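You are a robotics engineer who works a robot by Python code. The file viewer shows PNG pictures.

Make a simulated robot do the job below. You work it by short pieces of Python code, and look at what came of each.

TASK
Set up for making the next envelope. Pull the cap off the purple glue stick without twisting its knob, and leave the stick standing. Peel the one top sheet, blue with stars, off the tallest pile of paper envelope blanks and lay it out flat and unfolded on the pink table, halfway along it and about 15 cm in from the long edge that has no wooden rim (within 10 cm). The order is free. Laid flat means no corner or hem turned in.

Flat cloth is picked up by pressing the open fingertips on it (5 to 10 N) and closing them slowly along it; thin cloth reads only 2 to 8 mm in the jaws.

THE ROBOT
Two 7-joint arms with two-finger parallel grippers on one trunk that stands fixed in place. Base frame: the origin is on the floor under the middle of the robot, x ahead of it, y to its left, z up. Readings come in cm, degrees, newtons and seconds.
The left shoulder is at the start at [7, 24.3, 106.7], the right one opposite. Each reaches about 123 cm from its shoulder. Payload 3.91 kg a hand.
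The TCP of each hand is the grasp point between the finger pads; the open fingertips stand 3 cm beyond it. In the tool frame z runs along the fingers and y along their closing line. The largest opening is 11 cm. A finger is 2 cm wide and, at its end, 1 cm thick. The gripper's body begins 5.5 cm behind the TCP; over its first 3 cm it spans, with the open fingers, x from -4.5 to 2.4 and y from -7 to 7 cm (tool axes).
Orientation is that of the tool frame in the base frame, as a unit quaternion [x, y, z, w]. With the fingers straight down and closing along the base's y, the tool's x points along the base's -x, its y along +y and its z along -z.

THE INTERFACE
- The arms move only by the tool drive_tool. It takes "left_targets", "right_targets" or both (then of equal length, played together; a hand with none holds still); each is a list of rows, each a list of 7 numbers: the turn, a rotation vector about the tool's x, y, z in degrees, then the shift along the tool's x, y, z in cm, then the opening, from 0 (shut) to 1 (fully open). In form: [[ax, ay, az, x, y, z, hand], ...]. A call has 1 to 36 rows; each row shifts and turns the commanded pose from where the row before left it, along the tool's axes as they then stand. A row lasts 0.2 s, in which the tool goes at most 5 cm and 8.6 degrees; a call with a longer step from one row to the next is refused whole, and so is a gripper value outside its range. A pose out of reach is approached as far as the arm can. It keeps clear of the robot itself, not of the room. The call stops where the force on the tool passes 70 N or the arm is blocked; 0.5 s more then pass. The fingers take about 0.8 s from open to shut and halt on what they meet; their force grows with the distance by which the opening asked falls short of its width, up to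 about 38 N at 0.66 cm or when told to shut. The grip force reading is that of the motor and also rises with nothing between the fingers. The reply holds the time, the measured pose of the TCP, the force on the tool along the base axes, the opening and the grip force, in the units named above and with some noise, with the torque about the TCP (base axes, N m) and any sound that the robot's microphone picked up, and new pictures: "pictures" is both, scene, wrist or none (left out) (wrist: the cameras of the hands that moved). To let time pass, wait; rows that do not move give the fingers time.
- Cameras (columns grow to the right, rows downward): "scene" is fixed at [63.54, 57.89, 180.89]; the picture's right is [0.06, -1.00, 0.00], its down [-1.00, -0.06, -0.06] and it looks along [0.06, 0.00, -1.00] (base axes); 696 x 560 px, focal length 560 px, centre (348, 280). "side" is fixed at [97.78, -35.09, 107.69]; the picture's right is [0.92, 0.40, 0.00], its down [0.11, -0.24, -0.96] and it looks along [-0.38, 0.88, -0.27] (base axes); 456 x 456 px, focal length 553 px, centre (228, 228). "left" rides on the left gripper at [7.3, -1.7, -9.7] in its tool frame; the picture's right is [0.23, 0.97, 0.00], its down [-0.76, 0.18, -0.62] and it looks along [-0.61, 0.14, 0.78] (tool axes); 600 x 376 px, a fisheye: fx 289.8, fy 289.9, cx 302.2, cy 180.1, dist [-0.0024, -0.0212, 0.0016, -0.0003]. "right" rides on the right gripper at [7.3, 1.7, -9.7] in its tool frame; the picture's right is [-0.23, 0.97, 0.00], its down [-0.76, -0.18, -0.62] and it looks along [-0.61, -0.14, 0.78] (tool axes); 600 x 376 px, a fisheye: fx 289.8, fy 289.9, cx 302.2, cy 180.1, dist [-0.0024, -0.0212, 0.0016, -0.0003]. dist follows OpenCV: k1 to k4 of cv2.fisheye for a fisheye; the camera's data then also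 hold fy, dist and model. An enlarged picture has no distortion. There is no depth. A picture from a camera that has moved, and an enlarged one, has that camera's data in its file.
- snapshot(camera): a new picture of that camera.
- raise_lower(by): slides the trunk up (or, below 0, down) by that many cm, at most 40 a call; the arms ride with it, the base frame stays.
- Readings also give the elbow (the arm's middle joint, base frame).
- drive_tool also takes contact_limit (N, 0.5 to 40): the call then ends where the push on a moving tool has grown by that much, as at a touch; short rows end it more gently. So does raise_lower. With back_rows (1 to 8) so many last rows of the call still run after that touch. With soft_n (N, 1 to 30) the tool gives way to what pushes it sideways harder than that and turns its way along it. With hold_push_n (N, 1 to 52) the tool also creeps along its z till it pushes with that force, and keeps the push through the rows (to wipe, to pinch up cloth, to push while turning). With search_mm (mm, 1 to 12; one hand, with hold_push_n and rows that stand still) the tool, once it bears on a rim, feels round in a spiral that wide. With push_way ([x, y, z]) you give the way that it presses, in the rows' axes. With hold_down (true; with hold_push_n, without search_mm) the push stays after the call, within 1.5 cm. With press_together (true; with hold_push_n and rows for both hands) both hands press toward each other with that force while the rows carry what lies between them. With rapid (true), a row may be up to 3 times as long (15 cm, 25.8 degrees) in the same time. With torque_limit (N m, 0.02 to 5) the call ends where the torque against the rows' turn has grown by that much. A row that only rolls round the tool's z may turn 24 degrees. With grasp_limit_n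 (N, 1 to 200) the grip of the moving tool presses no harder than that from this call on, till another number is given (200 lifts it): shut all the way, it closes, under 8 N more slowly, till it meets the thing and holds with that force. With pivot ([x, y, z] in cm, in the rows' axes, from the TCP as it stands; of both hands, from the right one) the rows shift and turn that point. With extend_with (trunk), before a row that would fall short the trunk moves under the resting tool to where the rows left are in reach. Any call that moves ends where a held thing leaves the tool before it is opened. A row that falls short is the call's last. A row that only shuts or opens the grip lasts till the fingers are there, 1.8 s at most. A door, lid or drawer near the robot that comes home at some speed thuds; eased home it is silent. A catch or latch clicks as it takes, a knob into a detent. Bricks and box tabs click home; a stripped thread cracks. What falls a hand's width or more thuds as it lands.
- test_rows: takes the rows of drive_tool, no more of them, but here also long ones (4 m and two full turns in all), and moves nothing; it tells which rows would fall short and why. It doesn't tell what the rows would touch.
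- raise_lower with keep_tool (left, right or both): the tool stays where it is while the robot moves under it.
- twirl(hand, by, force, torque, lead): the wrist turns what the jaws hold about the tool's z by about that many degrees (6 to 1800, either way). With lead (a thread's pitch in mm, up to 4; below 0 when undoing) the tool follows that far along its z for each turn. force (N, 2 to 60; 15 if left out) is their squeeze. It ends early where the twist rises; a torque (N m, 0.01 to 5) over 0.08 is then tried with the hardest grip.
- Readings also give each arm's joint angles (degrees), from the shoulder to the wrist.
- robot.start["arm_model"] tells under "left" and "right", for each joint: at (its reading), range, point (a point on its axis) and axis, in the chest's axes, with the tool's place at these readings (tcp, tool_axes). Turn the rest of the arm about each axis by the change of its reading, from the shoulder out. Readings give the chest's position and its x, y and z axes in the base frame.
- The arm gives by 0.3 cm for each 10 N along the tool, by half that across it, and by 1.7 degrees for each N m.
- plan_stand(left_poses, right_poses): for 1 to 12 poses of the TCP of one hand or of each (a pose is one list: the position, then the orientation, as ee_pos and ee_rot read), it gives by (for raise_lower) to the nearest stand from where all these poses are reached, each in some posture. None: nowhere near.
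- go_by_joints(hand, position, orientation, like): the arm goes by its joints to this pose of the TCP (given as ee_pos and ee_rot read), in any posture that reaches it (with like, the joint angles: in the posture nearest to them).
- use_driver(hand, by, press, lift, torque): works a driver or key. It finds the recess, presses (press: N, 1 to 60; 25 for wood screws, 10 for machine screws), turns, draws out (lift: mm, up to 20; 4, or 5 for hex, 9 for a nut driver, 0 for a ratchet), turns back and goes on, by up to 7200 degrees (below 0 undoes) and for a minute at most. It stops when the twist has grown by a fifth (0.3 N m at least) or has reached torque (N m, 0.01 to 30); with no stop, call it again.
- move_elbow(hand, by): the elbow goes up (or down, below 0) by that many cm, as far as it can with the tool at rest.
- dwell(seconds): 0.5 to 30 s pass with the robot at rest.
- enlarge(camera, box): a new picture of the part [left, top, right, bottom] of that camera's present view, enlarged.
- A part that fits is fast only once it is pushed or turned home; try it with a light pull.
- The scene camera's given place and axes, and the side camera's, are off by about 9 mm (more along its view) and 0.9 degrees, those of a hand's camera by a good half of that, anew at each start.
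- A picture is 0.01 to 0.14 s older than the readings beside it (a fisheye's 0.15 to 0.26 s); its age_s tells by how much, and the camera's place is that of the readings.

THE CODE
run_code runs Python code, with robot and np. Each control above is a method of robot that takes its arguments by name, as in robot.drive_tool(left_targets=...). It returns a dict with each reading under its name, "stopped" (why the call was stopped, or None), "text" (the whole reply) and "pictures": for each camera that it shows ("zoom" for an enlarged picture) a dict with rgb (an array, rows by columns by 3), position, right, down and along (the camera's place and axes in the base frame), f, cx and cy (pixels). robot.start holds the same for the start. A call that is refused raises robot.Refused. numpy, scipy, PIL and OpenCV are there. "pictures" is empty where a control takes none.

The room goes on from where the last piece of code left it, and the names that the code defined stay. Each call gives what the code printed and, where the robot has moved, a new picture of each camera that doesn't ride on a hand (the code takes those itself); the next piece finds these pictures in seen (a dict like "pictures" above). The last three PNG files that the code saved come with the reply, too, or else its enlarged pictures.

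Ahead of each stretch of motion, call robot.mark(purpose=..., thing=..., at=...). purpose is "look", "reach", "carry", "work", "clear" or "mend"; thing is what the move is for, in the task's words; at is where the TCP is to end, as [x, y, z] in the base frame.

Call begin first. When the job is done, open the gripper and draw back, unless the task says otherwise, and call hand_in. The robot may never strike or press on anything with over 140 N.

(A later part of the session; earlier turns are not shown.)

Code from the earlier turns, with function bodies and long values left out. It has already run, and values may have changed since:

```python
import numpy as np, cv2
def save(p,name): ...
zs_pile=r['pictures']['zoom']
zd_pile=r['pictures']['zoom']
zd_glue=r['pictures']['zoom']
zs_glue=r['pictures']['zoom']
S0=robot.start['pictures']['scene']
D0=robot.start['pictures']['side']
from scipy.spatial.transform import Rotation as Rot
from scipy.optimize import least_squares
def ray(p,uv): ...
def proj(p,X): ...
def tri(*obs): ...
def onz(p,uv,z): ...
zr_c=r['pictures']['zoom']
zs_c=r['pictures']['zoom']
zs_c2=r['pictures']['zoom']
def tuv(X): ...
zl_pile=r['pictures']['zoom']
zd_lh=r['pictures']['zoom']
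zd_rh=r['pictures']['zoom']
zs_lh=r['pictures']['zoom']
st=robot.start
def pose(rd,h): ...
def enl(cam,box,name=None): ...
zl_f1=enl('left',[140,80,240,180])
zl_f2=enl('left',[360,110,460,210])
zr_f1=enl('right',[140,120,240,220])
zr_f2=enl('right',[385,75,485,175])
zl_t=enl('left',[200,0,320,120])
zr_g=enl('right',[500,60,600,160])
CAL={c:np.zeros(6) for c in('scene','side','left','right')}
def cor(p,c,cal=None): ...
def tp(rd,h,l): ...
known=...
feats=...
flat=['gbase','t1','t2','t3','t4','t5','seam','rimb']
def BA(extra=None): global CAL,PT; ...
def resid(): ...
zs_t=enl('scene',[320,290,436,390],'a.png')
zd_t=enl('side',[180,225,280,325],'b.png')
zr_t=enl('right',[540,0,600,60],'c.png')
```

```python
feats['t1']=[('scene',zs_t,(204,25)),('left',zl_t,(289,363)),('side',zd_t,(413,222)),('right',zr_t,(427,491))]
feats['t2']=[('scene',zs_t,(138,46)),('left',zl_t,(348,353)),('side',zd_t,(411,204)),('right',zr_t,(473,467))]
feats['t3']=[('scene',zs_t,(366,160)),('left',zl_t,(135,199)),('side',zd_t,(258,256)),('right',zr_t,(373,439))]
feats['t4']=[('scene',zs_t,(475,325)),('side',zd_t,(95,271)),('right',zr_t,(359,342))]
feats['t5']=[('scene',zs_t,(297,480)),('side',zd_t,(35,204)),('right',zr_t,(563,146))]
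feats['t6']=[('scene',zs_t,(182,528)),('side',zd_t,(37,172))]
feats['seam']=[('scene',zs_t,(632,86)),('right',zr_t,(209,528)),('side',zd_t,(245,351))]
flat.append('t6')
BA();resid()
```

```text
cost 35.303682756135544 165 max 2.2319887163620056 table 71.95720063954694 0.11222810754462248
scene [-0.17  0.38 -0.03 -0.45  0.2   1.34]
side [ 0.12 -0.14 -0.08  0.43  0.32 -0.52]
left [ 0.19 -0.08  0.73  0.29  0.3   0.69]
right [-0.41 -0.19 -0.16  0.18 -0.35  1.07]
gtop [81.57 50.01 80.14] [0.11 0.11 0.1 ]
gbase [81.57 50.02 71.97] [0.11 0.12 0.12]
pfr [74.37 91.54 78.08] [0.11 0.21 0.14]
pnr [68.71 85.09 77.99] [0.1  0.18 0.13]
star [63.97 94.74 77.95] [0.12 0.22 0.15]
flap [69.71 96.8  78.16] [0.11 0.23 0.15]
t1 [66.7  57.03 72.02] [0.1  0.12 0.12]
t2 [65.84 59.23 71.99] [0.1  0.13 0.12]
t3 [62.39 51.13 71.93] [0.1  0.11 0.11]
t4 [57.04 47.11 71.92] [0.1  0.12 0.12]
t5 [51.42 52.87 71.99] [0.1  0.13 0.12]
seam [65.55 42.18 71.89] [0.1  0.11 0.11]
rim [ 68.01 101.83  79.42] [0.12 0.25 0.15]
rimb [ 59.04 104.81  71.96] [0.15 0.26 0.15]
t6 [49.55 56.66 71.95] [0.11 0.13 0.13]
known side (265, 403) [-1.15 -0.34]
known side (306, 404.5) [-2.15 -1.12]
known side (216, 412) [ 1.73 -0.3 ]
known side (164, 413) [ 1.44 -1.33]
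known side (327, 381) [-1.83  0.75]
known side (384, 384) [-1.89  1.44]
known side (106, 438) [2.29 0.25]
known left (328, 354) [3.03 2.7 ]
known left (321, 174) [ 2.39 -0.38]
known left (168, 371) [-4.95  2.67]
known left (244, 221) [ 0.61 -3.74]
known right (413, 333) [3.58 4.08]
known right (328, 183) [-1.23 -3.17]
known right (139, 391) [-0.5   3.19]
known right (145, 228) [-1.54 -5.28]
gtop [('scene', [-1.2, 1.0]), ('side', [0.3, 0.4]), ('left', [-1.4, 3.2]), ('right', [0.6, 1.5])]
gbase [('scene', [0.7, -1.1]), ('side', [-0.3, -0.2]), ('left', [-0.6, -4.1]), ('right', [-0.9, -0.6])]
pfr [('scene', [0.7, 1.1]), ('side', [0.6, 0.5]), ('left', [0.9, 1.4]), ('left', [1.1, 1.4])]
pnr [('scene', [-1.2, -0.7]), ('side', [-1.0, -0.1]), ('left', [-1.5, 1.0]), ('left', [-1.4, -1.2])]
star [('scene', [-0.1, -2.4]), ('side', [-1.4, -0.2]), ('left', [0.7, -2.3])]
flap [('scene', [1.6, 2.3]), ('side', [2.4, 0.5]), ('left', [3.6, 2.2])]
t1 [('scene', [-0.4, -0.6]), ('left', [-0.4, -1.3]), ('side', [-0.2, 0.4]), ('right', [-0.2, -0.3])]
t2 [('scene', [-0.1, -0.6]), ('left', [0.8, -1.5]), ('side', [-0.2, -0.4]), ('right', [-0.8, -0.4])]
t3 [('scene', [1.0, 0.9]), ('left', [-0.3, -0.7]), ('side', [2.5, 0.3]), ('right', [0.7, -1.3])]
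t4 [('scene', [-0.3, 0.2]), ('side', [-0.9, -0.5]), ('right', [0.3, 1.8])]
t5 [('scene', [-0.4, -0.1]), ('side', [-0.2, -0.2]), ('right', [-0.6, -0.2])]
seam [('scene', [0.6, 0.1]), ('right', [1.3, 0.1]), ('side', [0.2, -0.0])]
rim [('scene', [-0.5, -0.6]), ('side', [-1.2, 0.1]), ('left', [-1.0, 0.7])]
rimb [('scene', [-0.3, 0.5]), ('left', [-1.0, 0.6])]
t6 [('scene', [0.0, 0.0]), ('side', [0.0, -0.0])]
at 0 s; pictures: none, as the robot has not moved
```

```python
ZT=71.96; G=np.array([81.57,50.02,ZT])
zg=cor(zd_glue,'side')
dirc=(zg['position']-G)*[1,1,0];dirc/=np.linalg.norm(dirc)
def h_on(p,uv,P0):
    o,d=ray(p,uv);t=((P0-o)@dirc)/(d@dirc);return o+t*d
for n,uv,off in [('cap top',(235,88),0),('glue top',(231,146),0),('cap bottom front',(229,198),1),('knob top front',(220,350),1),('knob bottom front',(219,384),1)]:
    print(n,h_on(zg,uv,G+off*dirc))
for n,a,b in [('cap',(198,100),(271,103)),('body',(189,260),(262,263)),('knob',(183,355),(257,358))]:
    print(n,np.linalg.norm(h_on(zg,a,G)-h_on(zg,b,G)))
A=onz(cor(zs_c,'scene'),(300,485),ZT); B=onz(cor(zs_c2,'scene'),(696,520),ZT); C=onz(cor(zr_c,'right'),(160,350),ZT); E=onz(cor(zs_c2,'scene'),(670,30),ZT)
u=(B-A)/np.linalg.norm(B-A); v=np.array([-u[1],u[0],0]); print(A,u,v,np.degrees(np.arctan2(u[1],u[0])),tuv(C),tuv(E))
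def fuv(a,b,z): X=A+a*u+b*v; X[2]=z; return X
SH={}
for n,uv in dict(farR=(372,115),nearR=(506,250),notchN=(404,352),flapN1=(398,380),flapN2=(300,462),leftN=(280,455),leftN2=(265,447),leftF=(160,322),flapF=(153,299),flapF2=(246,208),notchF=(270,212)).items():
    X=onz(cor(zs_pile,'scene'),uv,78);SH[n]=X;print(n,X,tuv(X))
def ortho(p,u0,u1,v0,v1,z,s=20,grid=5):
    uu,vv=np.meshgrid(np.arange(u0,u1,1/s),np.arange(v1,v0,-1/s))
    X=A[None,None]+uu[...,None]*u+vv[...,None]*v;X[...,2]=z
    d=X-p['position'];c=[d@p[k] for k in('right','down','along')]
    im=cv2.remap(p['rgb'],(p['cx']+p['f']*c[0]/c[2]).astype('f4'),(p['cy']+p['f']*c[1]/c[2]).astype('f4'),cv2.INTER_CUBIC)
    for a in range(int(np.ceil(u0/grid))*grid,int(u1)+1,grid):
        cv2.putText(im,str(a),(int((a-u0)*s),12),0,.4,(255,255,0))
        for b in range(int(np.ceil(v0/grid))*grid,int(v1)+1,grid):
            cv2.circle(im,(int((a-u0)*s),int((v1-b)*s)),1,(0,255,0),-1);cv2.putText(im,str(b),(0,int((v1-b)*s)),0,.4,(255,255,0))
    return im
save(ortho(cor(S0,'scene'),-5,130,-5,70,72,8),'a.png')
save(ortho(cor(zs_pile,'scene'),-3,27,43,67,78,30,2),'b.png')
z=enl('side',[290,220,456,386],'c.png')
```

```text
cap top [81.56 50.02 80.15]
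glue top [81.54 50.02 78.5 ]
cap bottom front [81.77 49.04 77.36]
knob top front [81.76 49.04 72.98]
knob bottom front [81.79 49.04 71.99]
cap 1.9268569578108772
body 1.9535587731679045
knob 1.9968985379767488
[19.31 64.8  71.96] [ 0.7  -0.71  0.  ] [0.71 0.7  0.  ] -45.182623236221644 [125.27   0.2   71.96] [126.09  26.9   71.96]
farR [74.43 91.6  78.  ] [19.84 57.99 78.  ]
nearR [68.68 85.03 78.  ] [20.45 49.29 78.  ]
notchN [63.77 89.26 78.  ] [13.98 48.79 78.  ]
flapN1 [62.49 89.43 78.  ] [12.96 48.   78.  ]
flapN2 [58.52 93.53 78.  ] [ 7.25 48.07 78.  ]
leftN [58.77 94.46 78.  ] [ 6.78 48.9  78.  ]
leftN2 [59.09 95.16 78.  ] [ 6.5  49.62 78.  ]
leftF [ 64.41 100.37  78.  ] [ 6.55 57.07 78.  ]
flapF [ 65.43 100.78  78.  ] [ 6.98 58.08 78.  ]
flapF2 [69.82 96.94 78.  ] [12.8  58.49 78.  ]
notchF [69.71 95.84 78.  ] [13.5  57.64 78.  ]
at 0 s; pictures: a.png, b.png, c.png
```

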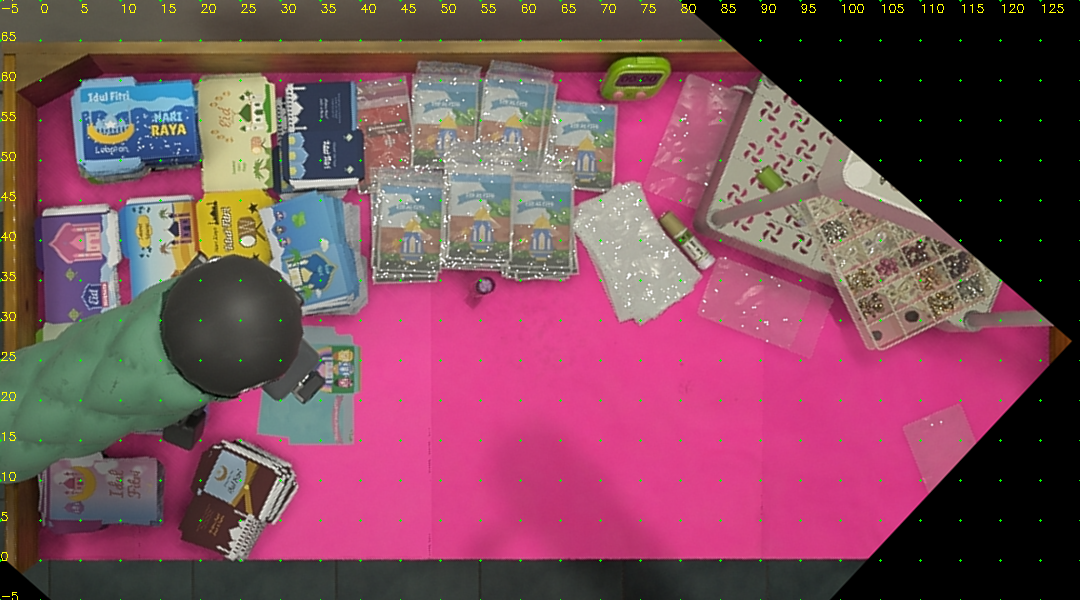

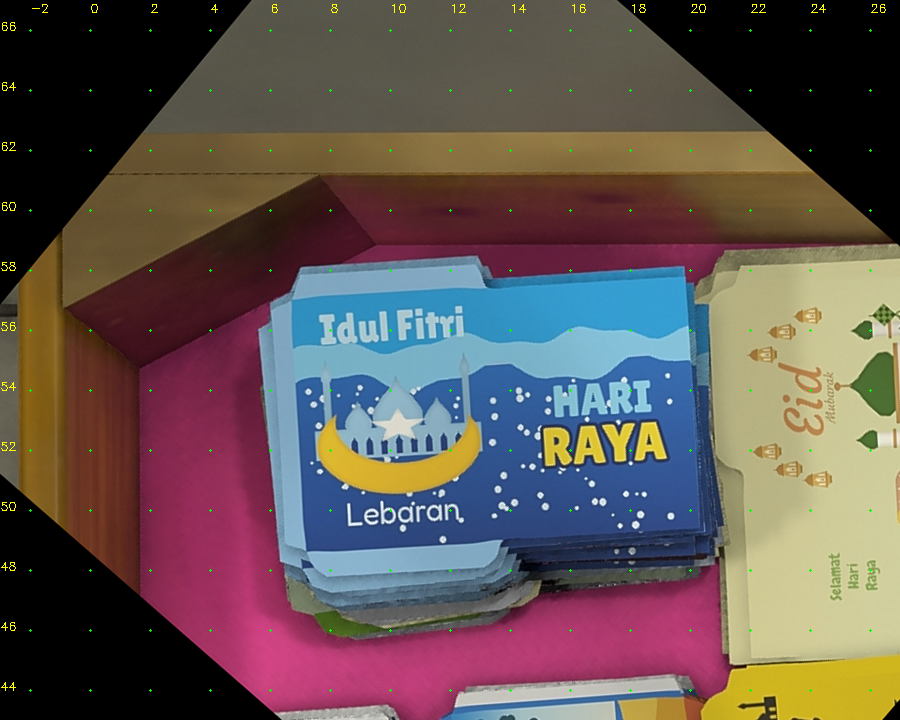

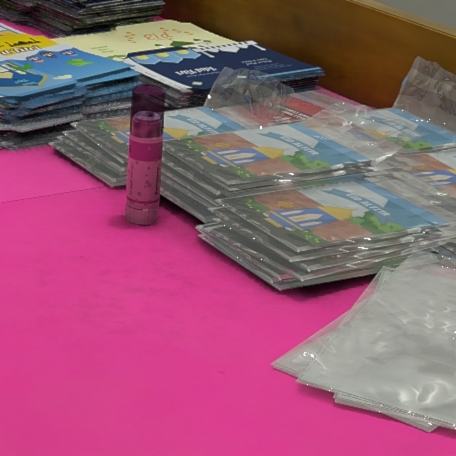

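```python
from scipy.spatial.transform import Slerp
from math import comb
rd=robot.start
UP=np.array([0,0,1.])
def az(a): return np.array([np.cos(np.radians(a)),np.sin(np.radians(a)),0])
def Rdown(a):
    x=az(a);z=-UP;return np.array([x,np.cross(z,x),z]).T
def Rside(a,t):
    t=np.radians(t);z=az(a)*np.cos(t)-UP*np.sin(t);x=az(a)*np.sin(t)+UP*np.cos(t);return np.array([x,np.cross(z,x),z]).T
def bez(P,s):
    n=len(P)-1;s=np.asarray(s)[:,None];return sum(comb(n,i)*s**i*(1-s)**(n-i)*np.array(P[i],float) for i in range(n+1))
def ease(t): t=np.clip(t,0,1); return (1-np.cos(np.pi*t))/2
def path(P,R0,R1,g0,g1,n,rw=(0,1),gw=(0,1)):
    ss=np.linspace(0,1,400);Q=bez(P,ss);L=np.r_[0,np.cumsum(np.linalg.norm(np.diff(Q,axis=0),axis=1))]
    t=np.arange(1,n+1)/n; pts=bez(P,np.interp(ease(t)*L[-1],L,ss))
    sl=Slerp([0,1],Rot.from_matrix([R0,R1]));Rs=sl(ease((t-rw[0])/(rw[1]-rw[0]))).as_matrix()
    gs=g0+(g1-g0)*np.clip((t-gw[0])/(gw[1]-gw[0]),0,1)
    return list(zip(pts,Rs,gs))
def rows(p,R,W):
    o=[]
    for q,S,g in W:
        o.append([float(a) for a in (*np.degrees(Rot.from_matrix(R.T@S).as_rotvec()),*(R.T@(q-p)),g)]);p,R=q,S
    return o
def stat(rw): a=np.array(rw);return len(a),np.linalg.norm(a[:,:3],axis=1).max().round(1),np.linalg.norm(a[:,3:6],axis=1).max().round(1)
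print('wall',tuv(onz(cor(S0,'scene'),(0,390),0)),tuv(onz(cor(S0,'scene'),(75,325),0)))
Ppin=fuv(16.15,53.4,81.0);Rpin=Rdown(228.6)
p,R=pose(rd,'left');Pa=Ppin+UP*1.5
W=path([p,p*[0,0,1]+(.35*p+.65*Pa)*[1,1,0]-UP*4,Pa+UP*12,Pa],R,Rpin,1,5/11,16,rw=(0,.85),gw=(.1,.6))
rw1=rows(p,R,W);print(Ppin,stat(rw1));print(robot.test_rows(left_targets=rw1)['text'])
Rr=Rside(50,25);Pr=np.array([G[0],G[1],75.3])-1.4*Rr[:,2]
p,R=pose(rd,'right')
W=path([p,Pr-az(50)*22+UP*14,Pr-az(50)*12+UP*2,Pr],R,Rr,1,.42,24,rw=(0,.7),gw=(.2,.6))
rw2=rows(p,R,W);print(stat(rw2));print(robot.test_rows(right_targets=rw2)['text'])
def P7(p,R): return [float(a) for a in (*p,*Rot.from_matrix(R).as_quat())]
print(robot.plan_stand(left_poses=[P7(Ppin,Rpin),P7(fuv(63,13,75),Rdown(135)),P7(G+UP*9.3,Rdown(60))],right_poses=[P7(Pr,Rr)]*3)['text'])
```

```text
wall [-62.86  79.61   0.  ] [-31.95  79.87  -0.  ]
[68.57 90.98 81.  ] (16, np.float64(5.6), np.float64(4.0))
every row is in reach
(24, np.float64(12.9), np.float64(3.6))
every row is in reach
by: -20.0
at 0 s; pictures: scene, side
```

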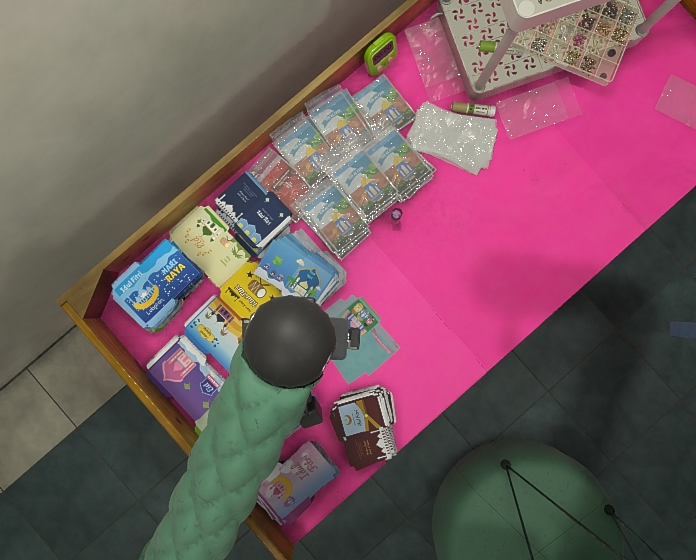

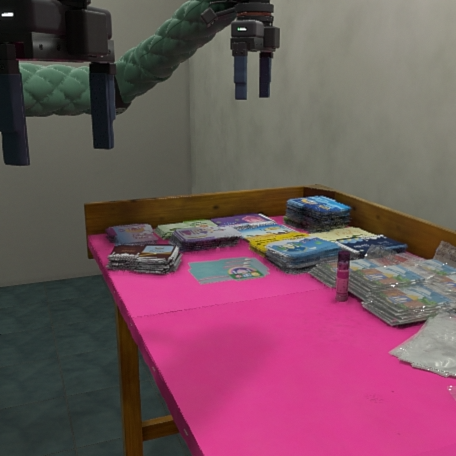

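```python
for n,a in [('pin',P7(Ppin,Rpin)),('lay',P7(fuv(63,13,75),Rdown(135))),('cap',P7(G+UP*9.3,Rdown(60)))]:
    print(n,robot.plan_stand(left_poses=[a])['text'])
for a,t in [(50,25),(50,35),(45,25),(60,25)]:
    R_=Rside(a,t);print(a,t,robot.plan_stand(right_poses=[P7(np.array([G[0],G[1],75.3])-1.4*R_[:,2],R_)])['text'])
p,R=pose(rd,'left')
W=[(Ppin,Rpin,.4),(Ppin+UP*15,Rpin,0),(fuv(63,18,92),Rdown(135),0),(fuv(63,12,75),Rdown(135),0),(G+UP*15,Rdown(60),.4),(G+UP*9.3,Rdown(60),.4)]
print(robot.test_rows(left_targets=rows(p,R,W))['text'])
```

```text
pin by: 0.0
lay by: 0.0
cap by: 0.0
50 25 by: -20.0
50 35 by: -10.0
45 25 by: -20.0
60 25 by: -20.0
every row is in reach
at 0 s; pictures: scene, side
```

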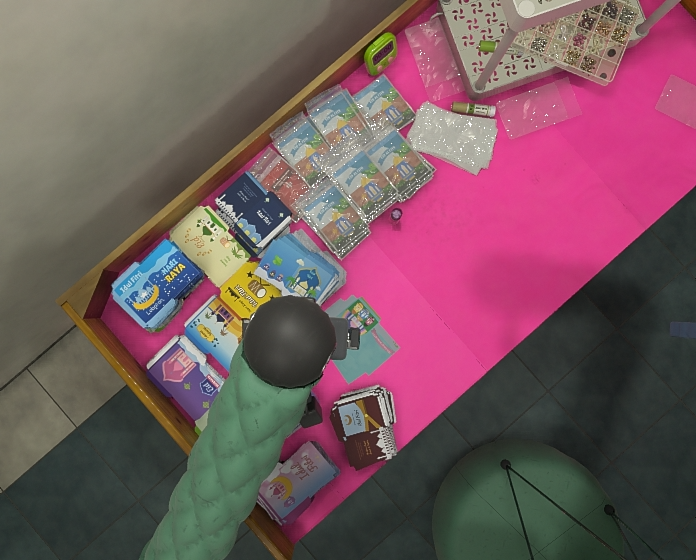

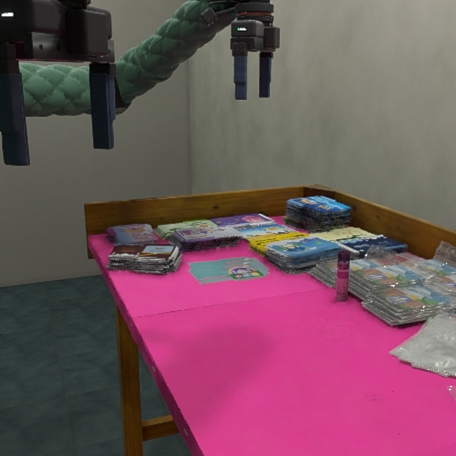

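```python
def brief(r,hs=('left','right')):
    print('t',r['time'],'stopped',r['stopped'])
    for h in hs:
        if h+'_ee_pos' in r:
            p,R=pose(r,h);print(h,p,'uv',tuv(p),'z',R[:,2].round(3).tolist(),'xaz',np.degrees(np.arctan2(R[1,0],R[0,0])).round(1),'F',r[h+'_ft_force'],'T',r[h+'_wrist_torque'],'w',r[h+'_width'],'gf',r[h+'_grip_force'],'q',r[h+'_joint angles'],'el',r[h+'_elbow'])
    for l in r['text'].split('\n'):
        if 'sound' in l.lower() or 'heard' in l.lower(): print(l)
def fl(x): return [float(a) for a in x]
robot.mark(purpose='reach',thing='top sheet, blue with stars',at=fl(Ppin))
rd=robot.drive_tool(left_targets=rw1,pictures='wrist');print(rd['text'])
save(rd['pictures']['left'],'a.png')
z1=enl('side',[275,165,365,255],'b.png'); z2=enl('left',[200,50,440,270],'c.png')
for n in ('farR','nearR','flapF2','notchN'): print(n,proj(cor(z2,'left'),SH[n]))
print(proj(cor(z2,'left'),PT['star']))
```

```text
time: 4.3
left_ee_pos: [68.28, 90.82, 82.62]
left_ee_rot: [-0.411, 0.912, 0.0, 0.001]
left_ft_force: [-0.7, -0.9, 0.1]
left_wrist_torque: [0.02, -0.01, -0.01]
left_width: 5.0
left_grip_force: 0.0
left_joint angles: [49.0, 77.7, -42.0, 69.8, 79.5, -93.7, 36.7]
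left_elbow: [19.44, 76.49, 99.84]
right_ee_pos: [63.97, 5.53, 103.37]
right_ee_rot: [0.001, 1.0, -0.001, -0.001]
right_ft_force: [-0.3, -0.2, -0.6]
right_wrist_torque: [-0.03, 0.02, 0.01]
right_width: 11.01
right_grip_force: 0.1
right_joint angles: [88.2, 22.7, -69.3, 110.9, -84.7, 109.1, -91.3]
right_elbow: [58.18, -41.89, 106.29]
left joints allow a turn about the tool's z of: [200.0, -130.0]
trunk travel left (down, up): [-51.2, 42.8]
chest position: [0.86, 0.57, 106.58]
chest axes: [[1.0, -0.0001, -0.0086], [0.0, 1.0, -0.0049], [0.0086, 0.0049, 1.0]]
farR [ 64.39 340.1 ]
nearR [ 78.14 -10.19]
flapF2 [297.16 403.18]
notchN [394.31  61.79]
[462.71 265.11]
at 4 s; pictures: scene, side, a.png, b.png, c.png
```

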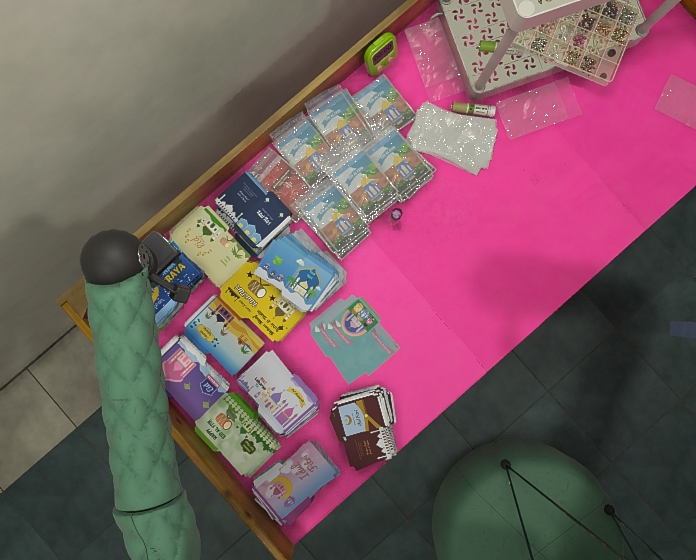

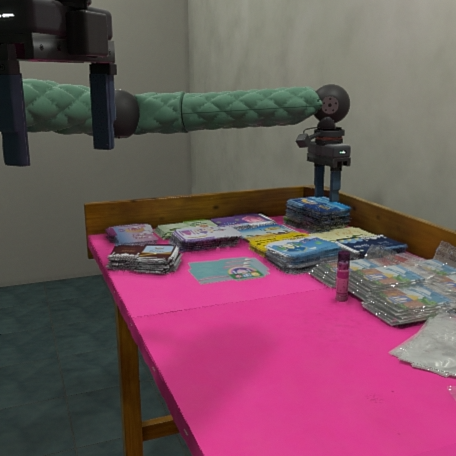

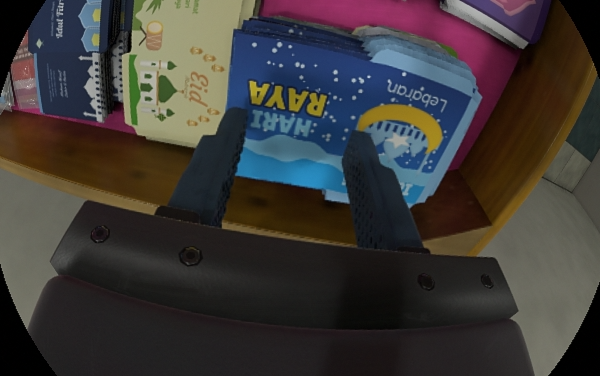

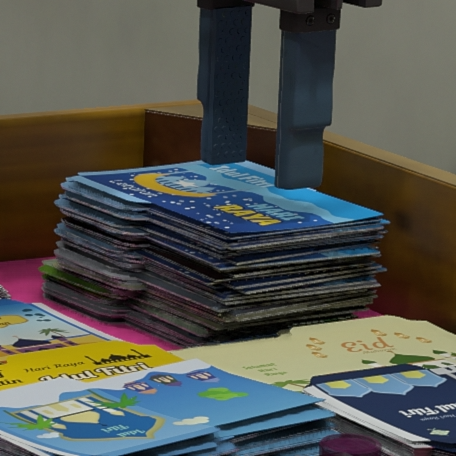

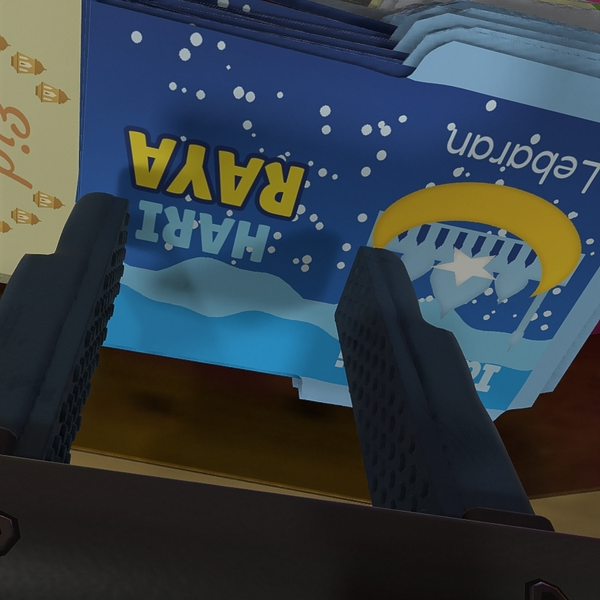

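```python
p,R=pose(rd,'left')
W=[(Ppin+UP*h,Rpin,5/11) for h in (1.1,.7,.4,.2,.05,-.1,-.25,-.4,-.55)]
rd=robot.drive_tool(left_targets=rows(p,R,W),contact_limit=3,pictures='wrist');brief(rd,['left'])
save(rd['pictures']['left'],'a.png'); z1=enl('side',[275,165,365,255],'b.png')
```

```text
t 6.5 stopped stopped in row 8 (left hand): the force on the tool changed by as much as was asked; the commanded pose now lies on the row's line, as far along as the tool got
left [68.55 90.93 80.95] uv [16.17 53.35 80.95] z [0.002, 0.001, -1.0] xaz -131.5 F [0.6, 0.4, 2.1] T [-0.01, 0.05, 0.03] w 5.0 gf 0.0 q [48.1, 77.0, -42.1, 68.9, 79.2, -92.6, 36.3] el [19.79, 76.53, 98.97]
at 7 s; pictures: scene, side, a.png, b.png
```

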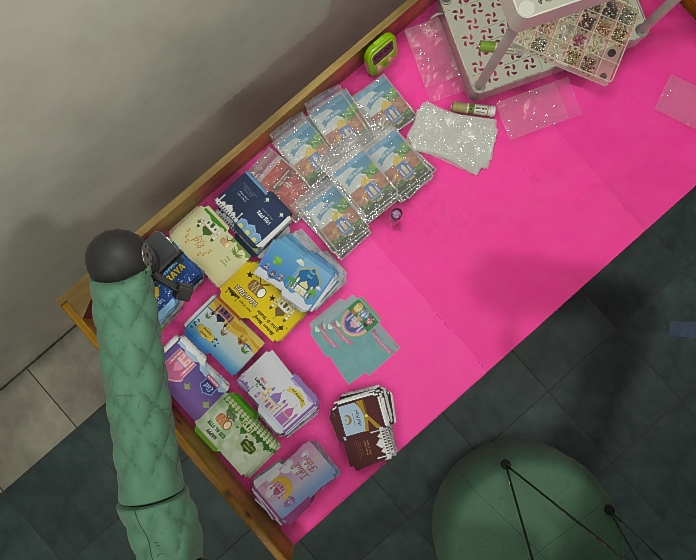

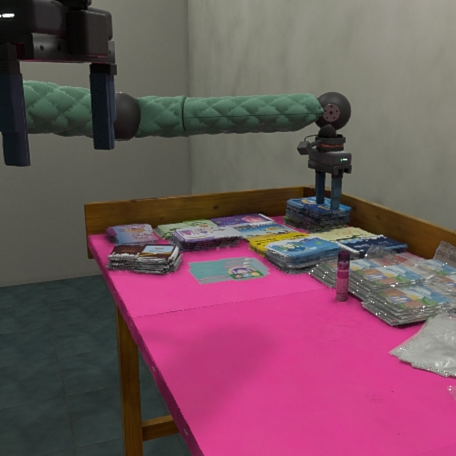

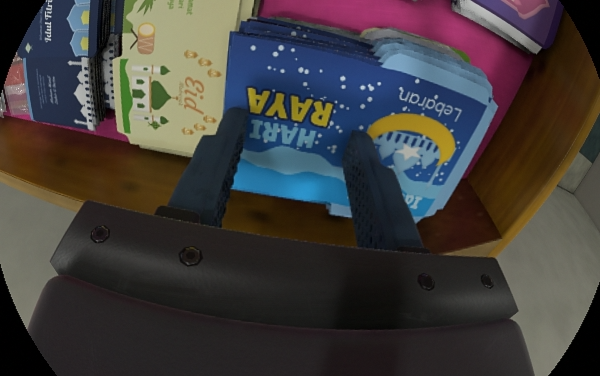

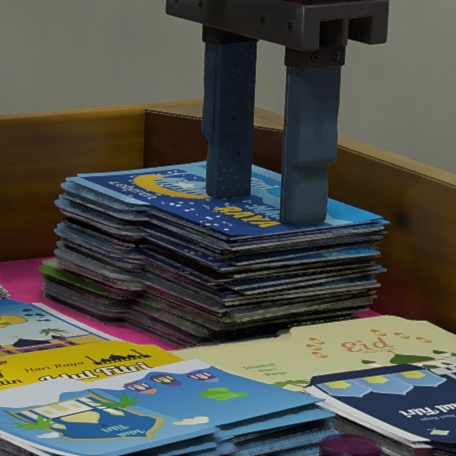

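```python
robot.mark(purpose='work',thing='top sheet, blue with stars',at=fl(Ppin))
ws=[5]*4+list(np.linspace(4.65,1.8,9))
rd=robot.drive_tool(left_targets=[[0,0,0,0,0,0,float(w/11)] for w in ws],hold_push_n=6,pictures='wrist');brief(rd,['left'])
save(rd['pictures']['left'],'a.png'); z1=enl('side',[275,165,365,255],'b.png')
```

```text
t 11.1 stopped None
left [68.56 90.94 80.91] uv [16.17 53.37 80.91] z [-0.004, 0.0, -1.0] xaz -131.2 F [-0.2, 0.6, 4.8] T [0.02, -0.02, 0.01] w 1.7 gf 1.1 q [48.2, 76.7, -42.0, 68.5, 79.0, -93.0, 36.4] el [19.95, 76.29, 98.84]
at 11 s; pictures: scene, side, a.png, b.png
```

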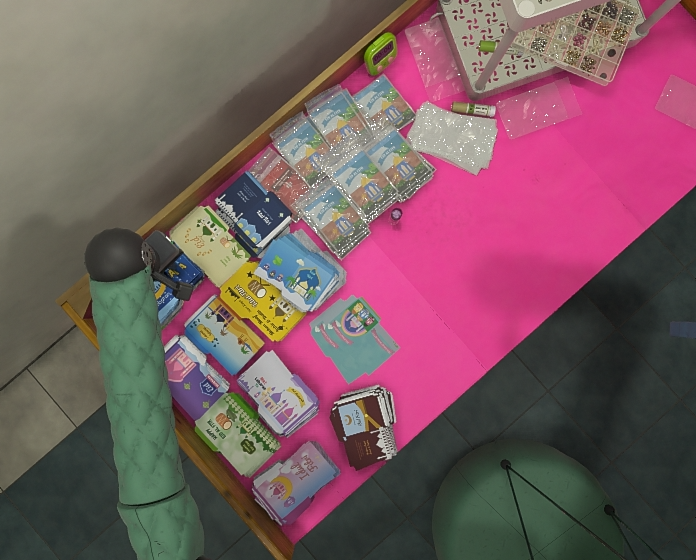

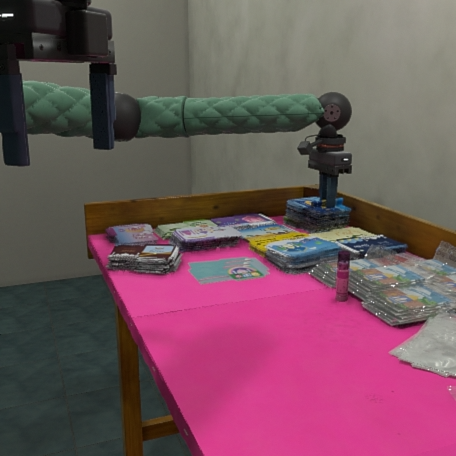

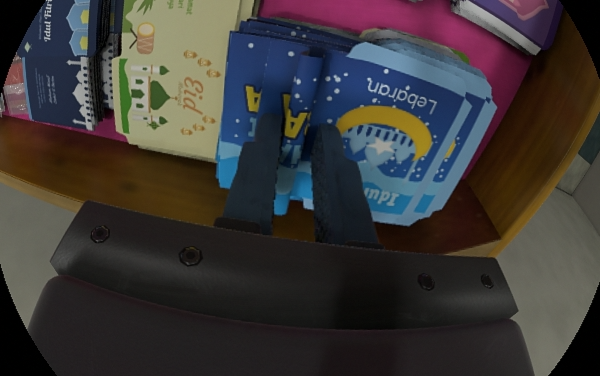

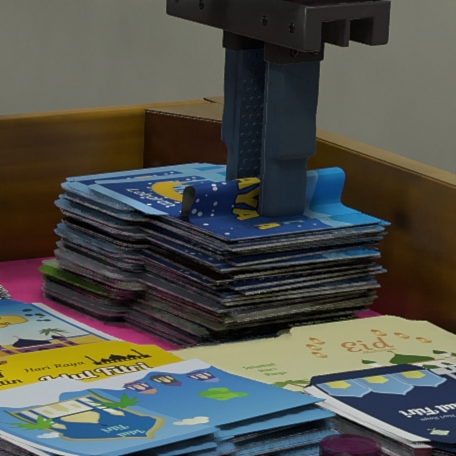

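```python
z1=enl('side',[300,190,350,220],'a.png'); z2=enl('left',[210,20,400,220],'b.png'); z3=enl('scene',[120,225,220,325],'c.png')
```

```text
at 11 s; pictures: a.png, b.png, c.png
```

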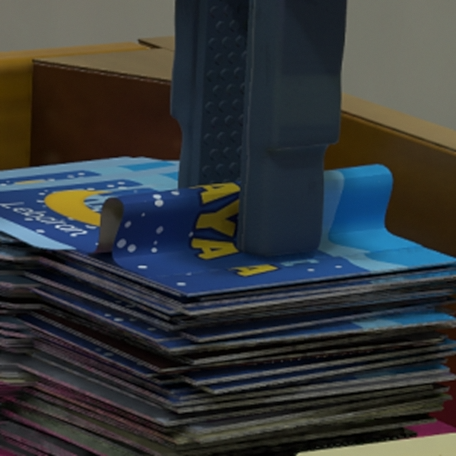

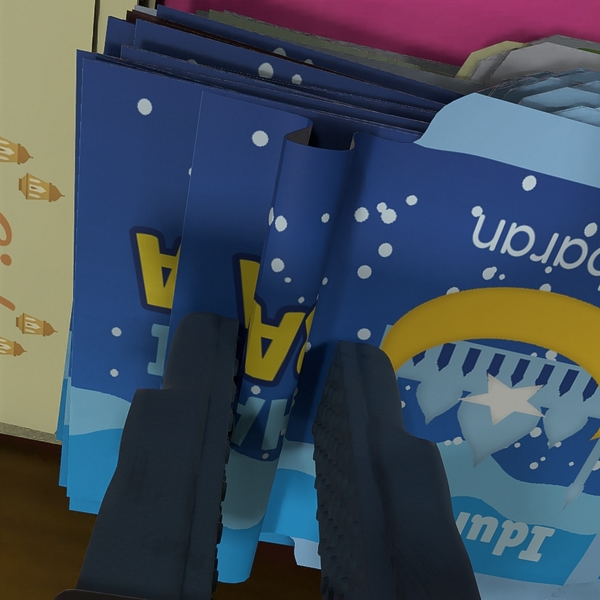

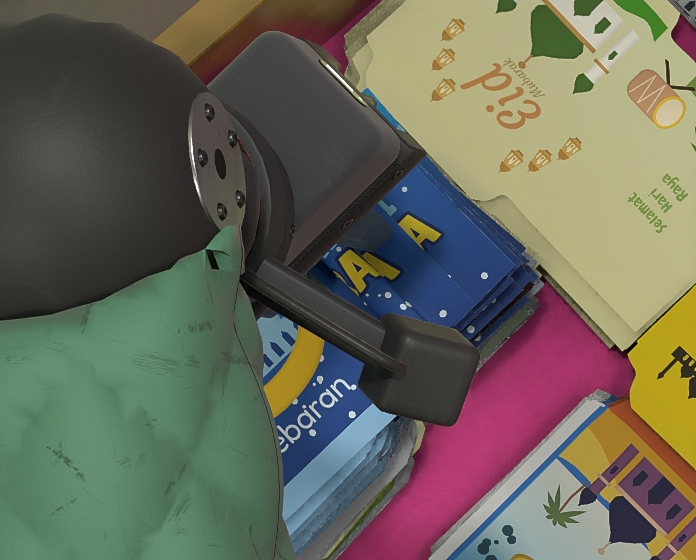

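```python
ws=[1.4,1.05,.7,.35,0,0]
rd=robot.drive_tool(left_targets=[[0,0,0,0,0,0,float(w/11)] for w in ws],grasp_limit_n=8);brief(rd,['left'])
z2=enl('left',[210,20,400,220],'c.png')
p,R=pose(rd,'left')
Pl=Ppin+UP*11-u*1.0-v*1.0
robot.mark(purpose='carry',thing='top sheet, blue with stars',at=fl(Pl))
W=path([p,p+UP*5,Pl],R,Rpin,0,0,10)
rd=robot.drive_tool(left_targets=rows(p,R,W),pictures='wrist');brief(rd,['left'])
save(rd['pictures']['left'],'a.png'); z1=enl('side',[270,125,390,245],'b.png')
```

```text
t 13.3 stopped None
left [68.57 90.98 80.91] uv [16.15 53.4  80.91] z [0.001, -0.002, -1.0] xaz -131.3 F [0.2, -0.7, 6.7] T [0.03, 0.02, 0.01] w 0.19 gf 38.3 q [48.1, 76.8, -41.8, 68.5, 79.2, -92.8, 36.3] el [19.95, 76.29, 98.84]
t 15.7 stopped None
left [67.17 90.93 91.62] uv [15.2  52.37 91.62] z [-0.001, -0.003, -1.0] xaz -131.3 F [-0.1, 0.1, 0.1] T [0.05, 0.01, 0.0] w 0.18 gf 8.2 q [54.0, 78.7, -38.6, 71.1, 78.3, -102.4, 36.8] el [18.99, 76.85, 101.56]
at 16 s; pictures: scene, side, c.png, a.png, b.png
```

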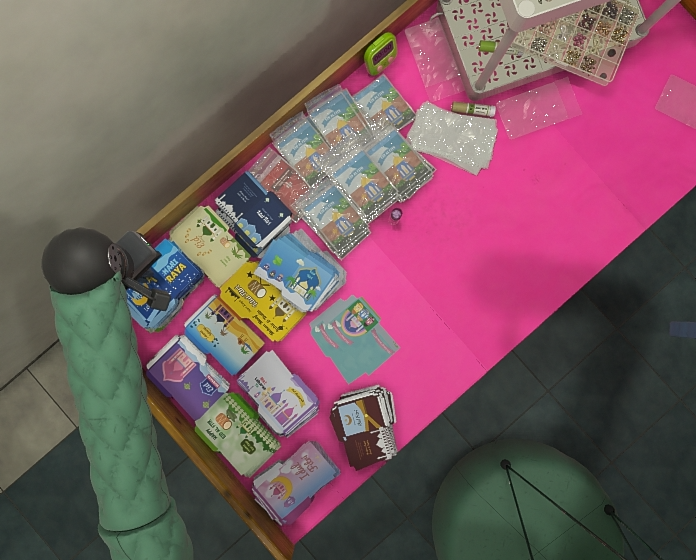

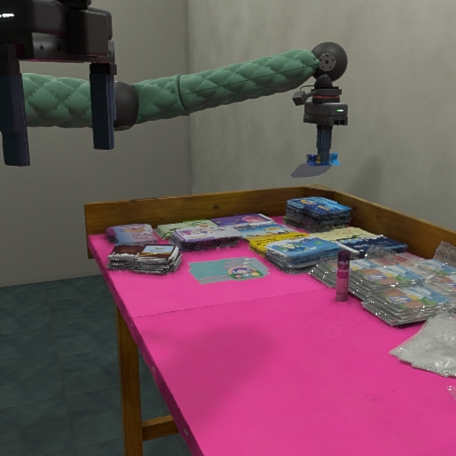

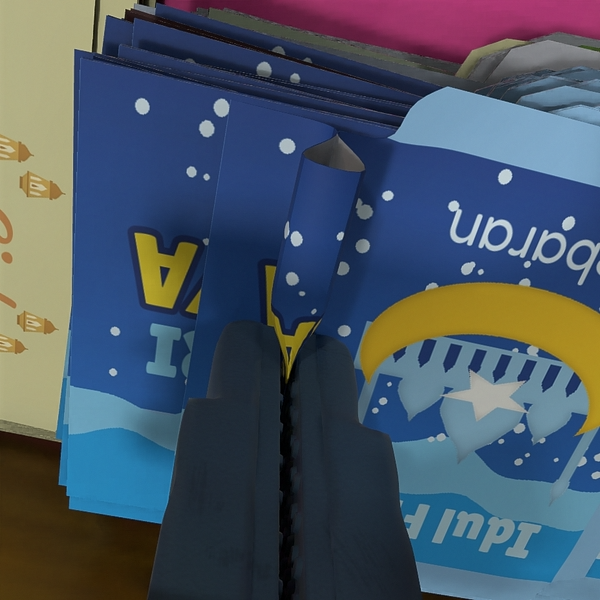

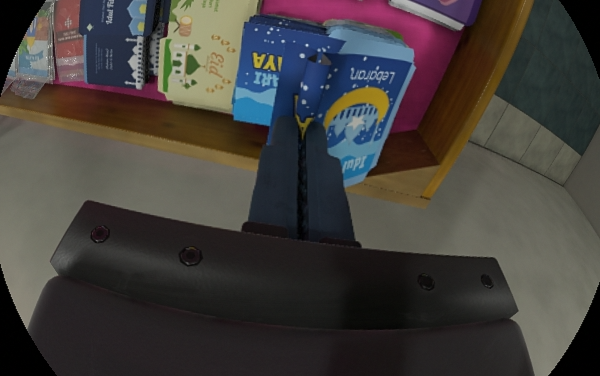

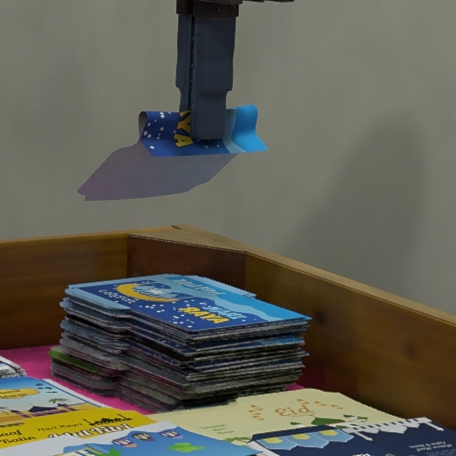

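```python
Rlay=Rdown(134.8);Play=fuv(62.8,12.25,ZT+3.1)
robot.mark(purpose='carry',thing='top sheet, blue with stars',at=fl(Play))
p,R=pose(rd,'left')
Pa=Play+UP*.8+v*.2
W=path([p,np.array([68,60,95.]),Pa+UP*22+v*1-u*2,Pa+UP*12+v*3,Pa],R,Rlay,0,0,28,rw=(0,.75))
for q,_,_ in W[::2]: print(q,np.linalg.norm((q-G)[:2]).round(1))
rw=rows(p,R,W);print(stat(rw));t=robot.test_rows(left_targets=rw)['text'];print(t)
if t.startswith('every row'):
    rd=robot.drive_tool(left_targets=rw,pictures='wrist');brief(rd,['left'])
    save(rd['pictures']['left'],'a.png'); c=proj(cor(D0,'side'),fuv(62.8,15,74)); z1=enl('side',[c[0]-80,c[1]-80,c[0]+80,c[1]+80],'b.png')
```

```text
[67.18 90.7  91.64] 43.2
[67.23 88.9  91.84] 41.4
[67.35 85.39 92.22] 38.1
[67.58 80.34 92.74] 33.4
[67.94 74.   93.34] 27.6
[68.46 66.7  93.89] 21.2
[69.17 58.8  94.23] 15.2
[70.05 50.7  94.1 ] 11.5
[71.1  42.89 93.1 ] 12.7
[72.21 36.13 90.55] 16.7
[72.97 31.78 86.06] 20.2
[73.02 30.04 81.31] 21.7
[72.71 29.37 77.85] 22.5
[72.44 29.06 76.08] 22.9
(28, np.float64(7.0), np.float64(4.1))
every row is in reach
t 21.8 stopped None
left [72.29 29.31 75.76] uv [62.52 12.57 75.76] z [-0.001, 0.003, -1.0] xaz 134.6 F [-0.4, -0.2, -0.1] T [0.0, 0.0, -0.01] w 0.18 gf 8.0 q [60.0, 53.6, -64.1, 110.5, 73.5, -96.8, 6.5] el [37.97, 65.93, 90.55]
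at 22 s; pictures: scene, side, a.png, b.png
```

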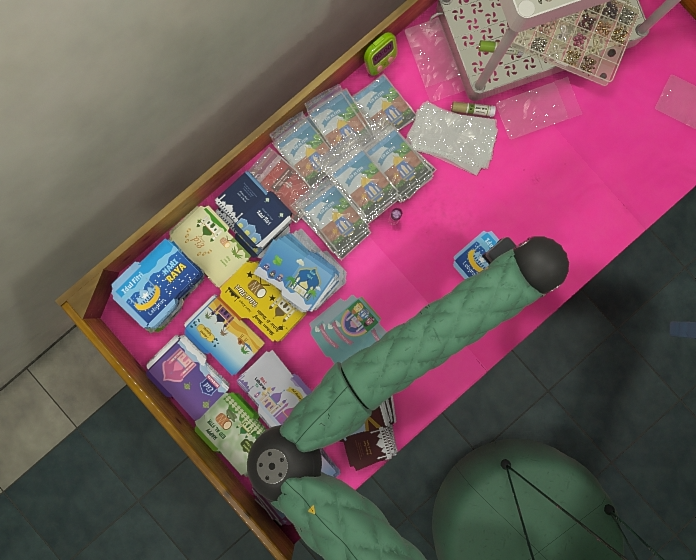

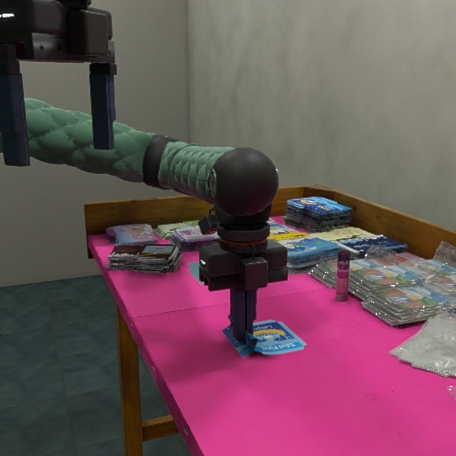

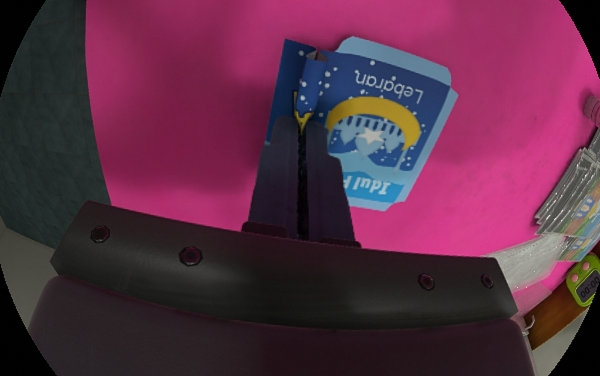

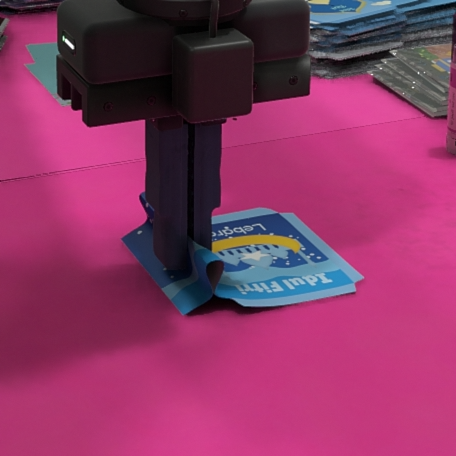

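```python
p,R=pose(rd,'left')
Play=np.array([p[0],p[1],ZT+3.1])-v*.15
W=[(Play+UP*h,Rlay,0) for h in (.4,.2,.05,-.1,-.25,-.4,-.5)]
rd=robot.drive_tool(left_targets=rows(p,R,W),contact_limit=2.5);brief(rd,['left'])
robot.mark(purpose='work',thing='top sheet, blue with stars',at=fl(Play))
ws=list(np.linspace(.6,5.0,11))
rd=robot.drive_tool(left_targets=[[0,0,0,0,0,0,float(w/11)] for w in ws],pictures='wrist');brief(rd,['left'])
save(rd['pictures']['left'],'a.png'); z1=enl('side',[c[0]-80,c[1]-80,c[0]+80,c[1]+80],'b.png')
```

```text
t 23.4 stopped stopped in row 6 (left hand): the force on the tool changed by as much as was asked; the commanded pose now lies on the row's line, as far along as the tool got
left [72.2  29.14 75.14] uv [62.57 12.39 75.14] z [-0.001, 0.003, -1.0] xaz 135.1 F [0.3, 0.7, 0.3] T [0.01, 0.03, 0.02] w 0.18 gf 7.7 q [59.5, 53.6, -64.1, 110.5, 73.1, -96.5, 7.0] el [38.01, 65.83, 90.24]
t 26.4 stopped None
left [72.14 29.15 75.2 ] uv [62.52 12.35 75.2 ] z [-0.001, -0.002, -1.0] xaz 135.1 F [0.4, 0.8, 0.3] T [0.02, 0.0, 0.0] w 5.0 gf 0.1 q [59.4, 53.6, -64.0, 110.4, 73.2, -96.4, 6.9] el [38.01, 65.83, 90.24]
at 26 s; pictures: scene, side, a.png, b.png
```

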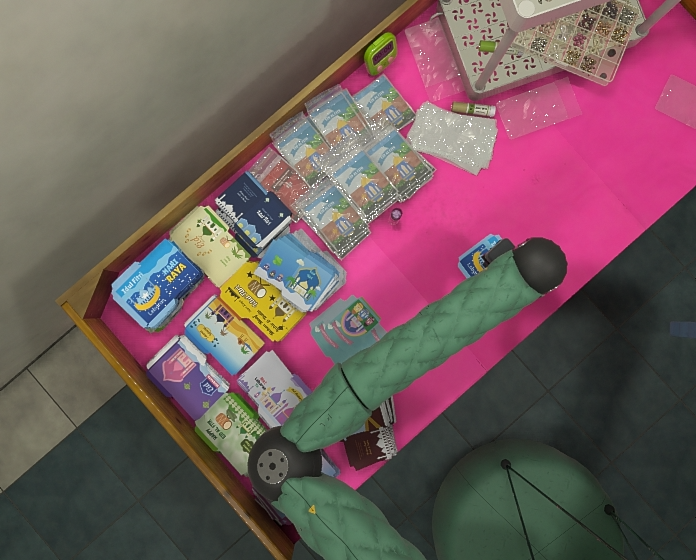

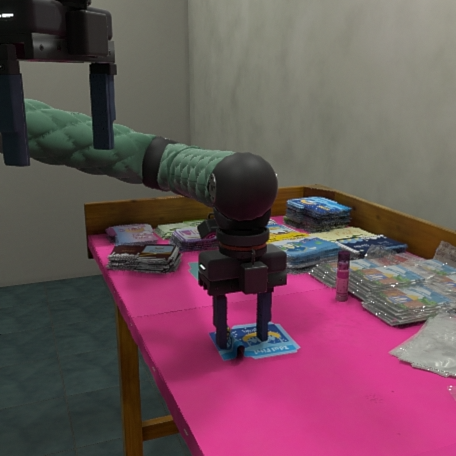

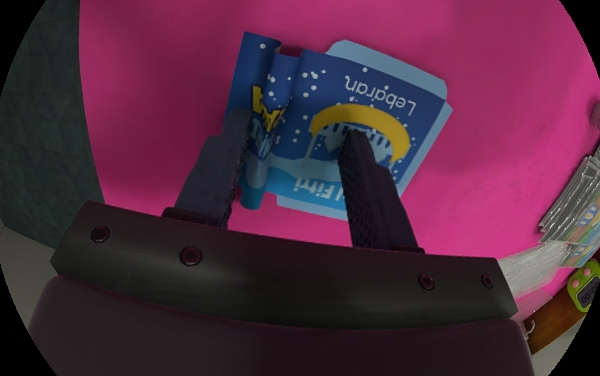

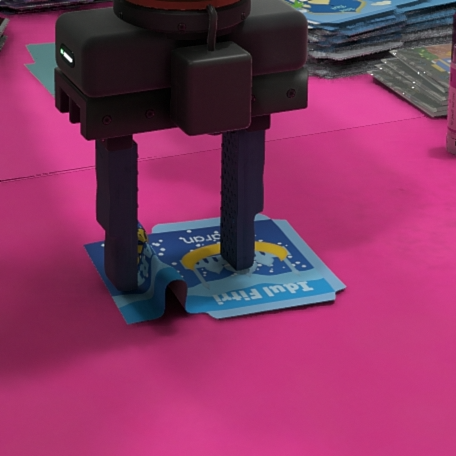

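```python
Lp=cor(rd['pictures']['left'],'left')
for uv in [(244,32),(225,113),(447,82),(453,108),(400,195),(343,40)]: print('L',uv,tuv(onz(Lp,uv,72.15)))
for uv in [(127,324),(84,245),(346,290),(285,220),(333,300),(216,319)]: print('D',uv,tuv(onz(cor(z1,'side'),uv,72.15)))
z2=enl('side',[200,305,280,385],'a.png'); z3=enl('left',[190,20,400,220],'b.png')
```

```text
L (244, 32) [58.3   9.03 72.15]
L (225, 113) [62.31  8.67 72.15]
L (447, 82) [58.11 18.62 72.15]
L (453, 108) [59.27 19.59 72.15]
L (400, 195) [65.31 19.09 72.15]
L (343, 40) [57.77 13.18 72.15]
D (127, 324) [66.67  8.23 72.15]
D (84, 245) [58.4   9.05 72.15]
D (346, 290) [67.37 19.05 72.15]
D (285, 220) [59.42 19.77 72.15]
D (333, 300) [68.03 18.01 72.15]
D (216, 319) [67.71 12.18 72.15]
at 26 s; pictures: a.png, b.png
```

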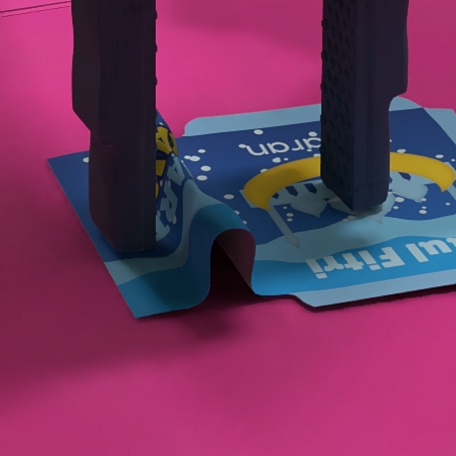

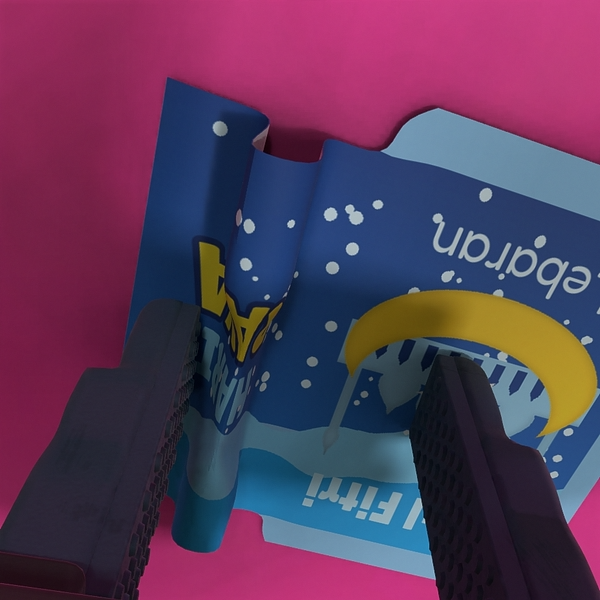

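```python
ws=[5]*5+list(np.linspace(5.35,8.1,9))
rd=robot.drive_tool(left_targets=[[0,0,0,0,0,0,float(w/11)] for w in ws],hold_push_n=5,pictures='wrist');brief(rd,['left'])
save(rd['pictures']['left'],'a.png'); z1=enl('side',[c[0]-80,c[1]-80,c[0]+80,c[1]+80],'b.png')
```

```text
t 29.4 stopped None
left [72.11 29.15 75.18] uv [62.5  12.33 75.18] z [0.001, -0.003, -1.0] xaz 135.1 F [-0.2, -1.5, 3.2] T [0.05, -0.02, 0.02] w 8.04 gf 0.0 q [59.3, 53.6, -63.9, 110.5, 73.1, -96.2, 6.8] el [37.64, 66.01, 90.2]
at 29 s; pictures: scene, side, a.png, b.png
```

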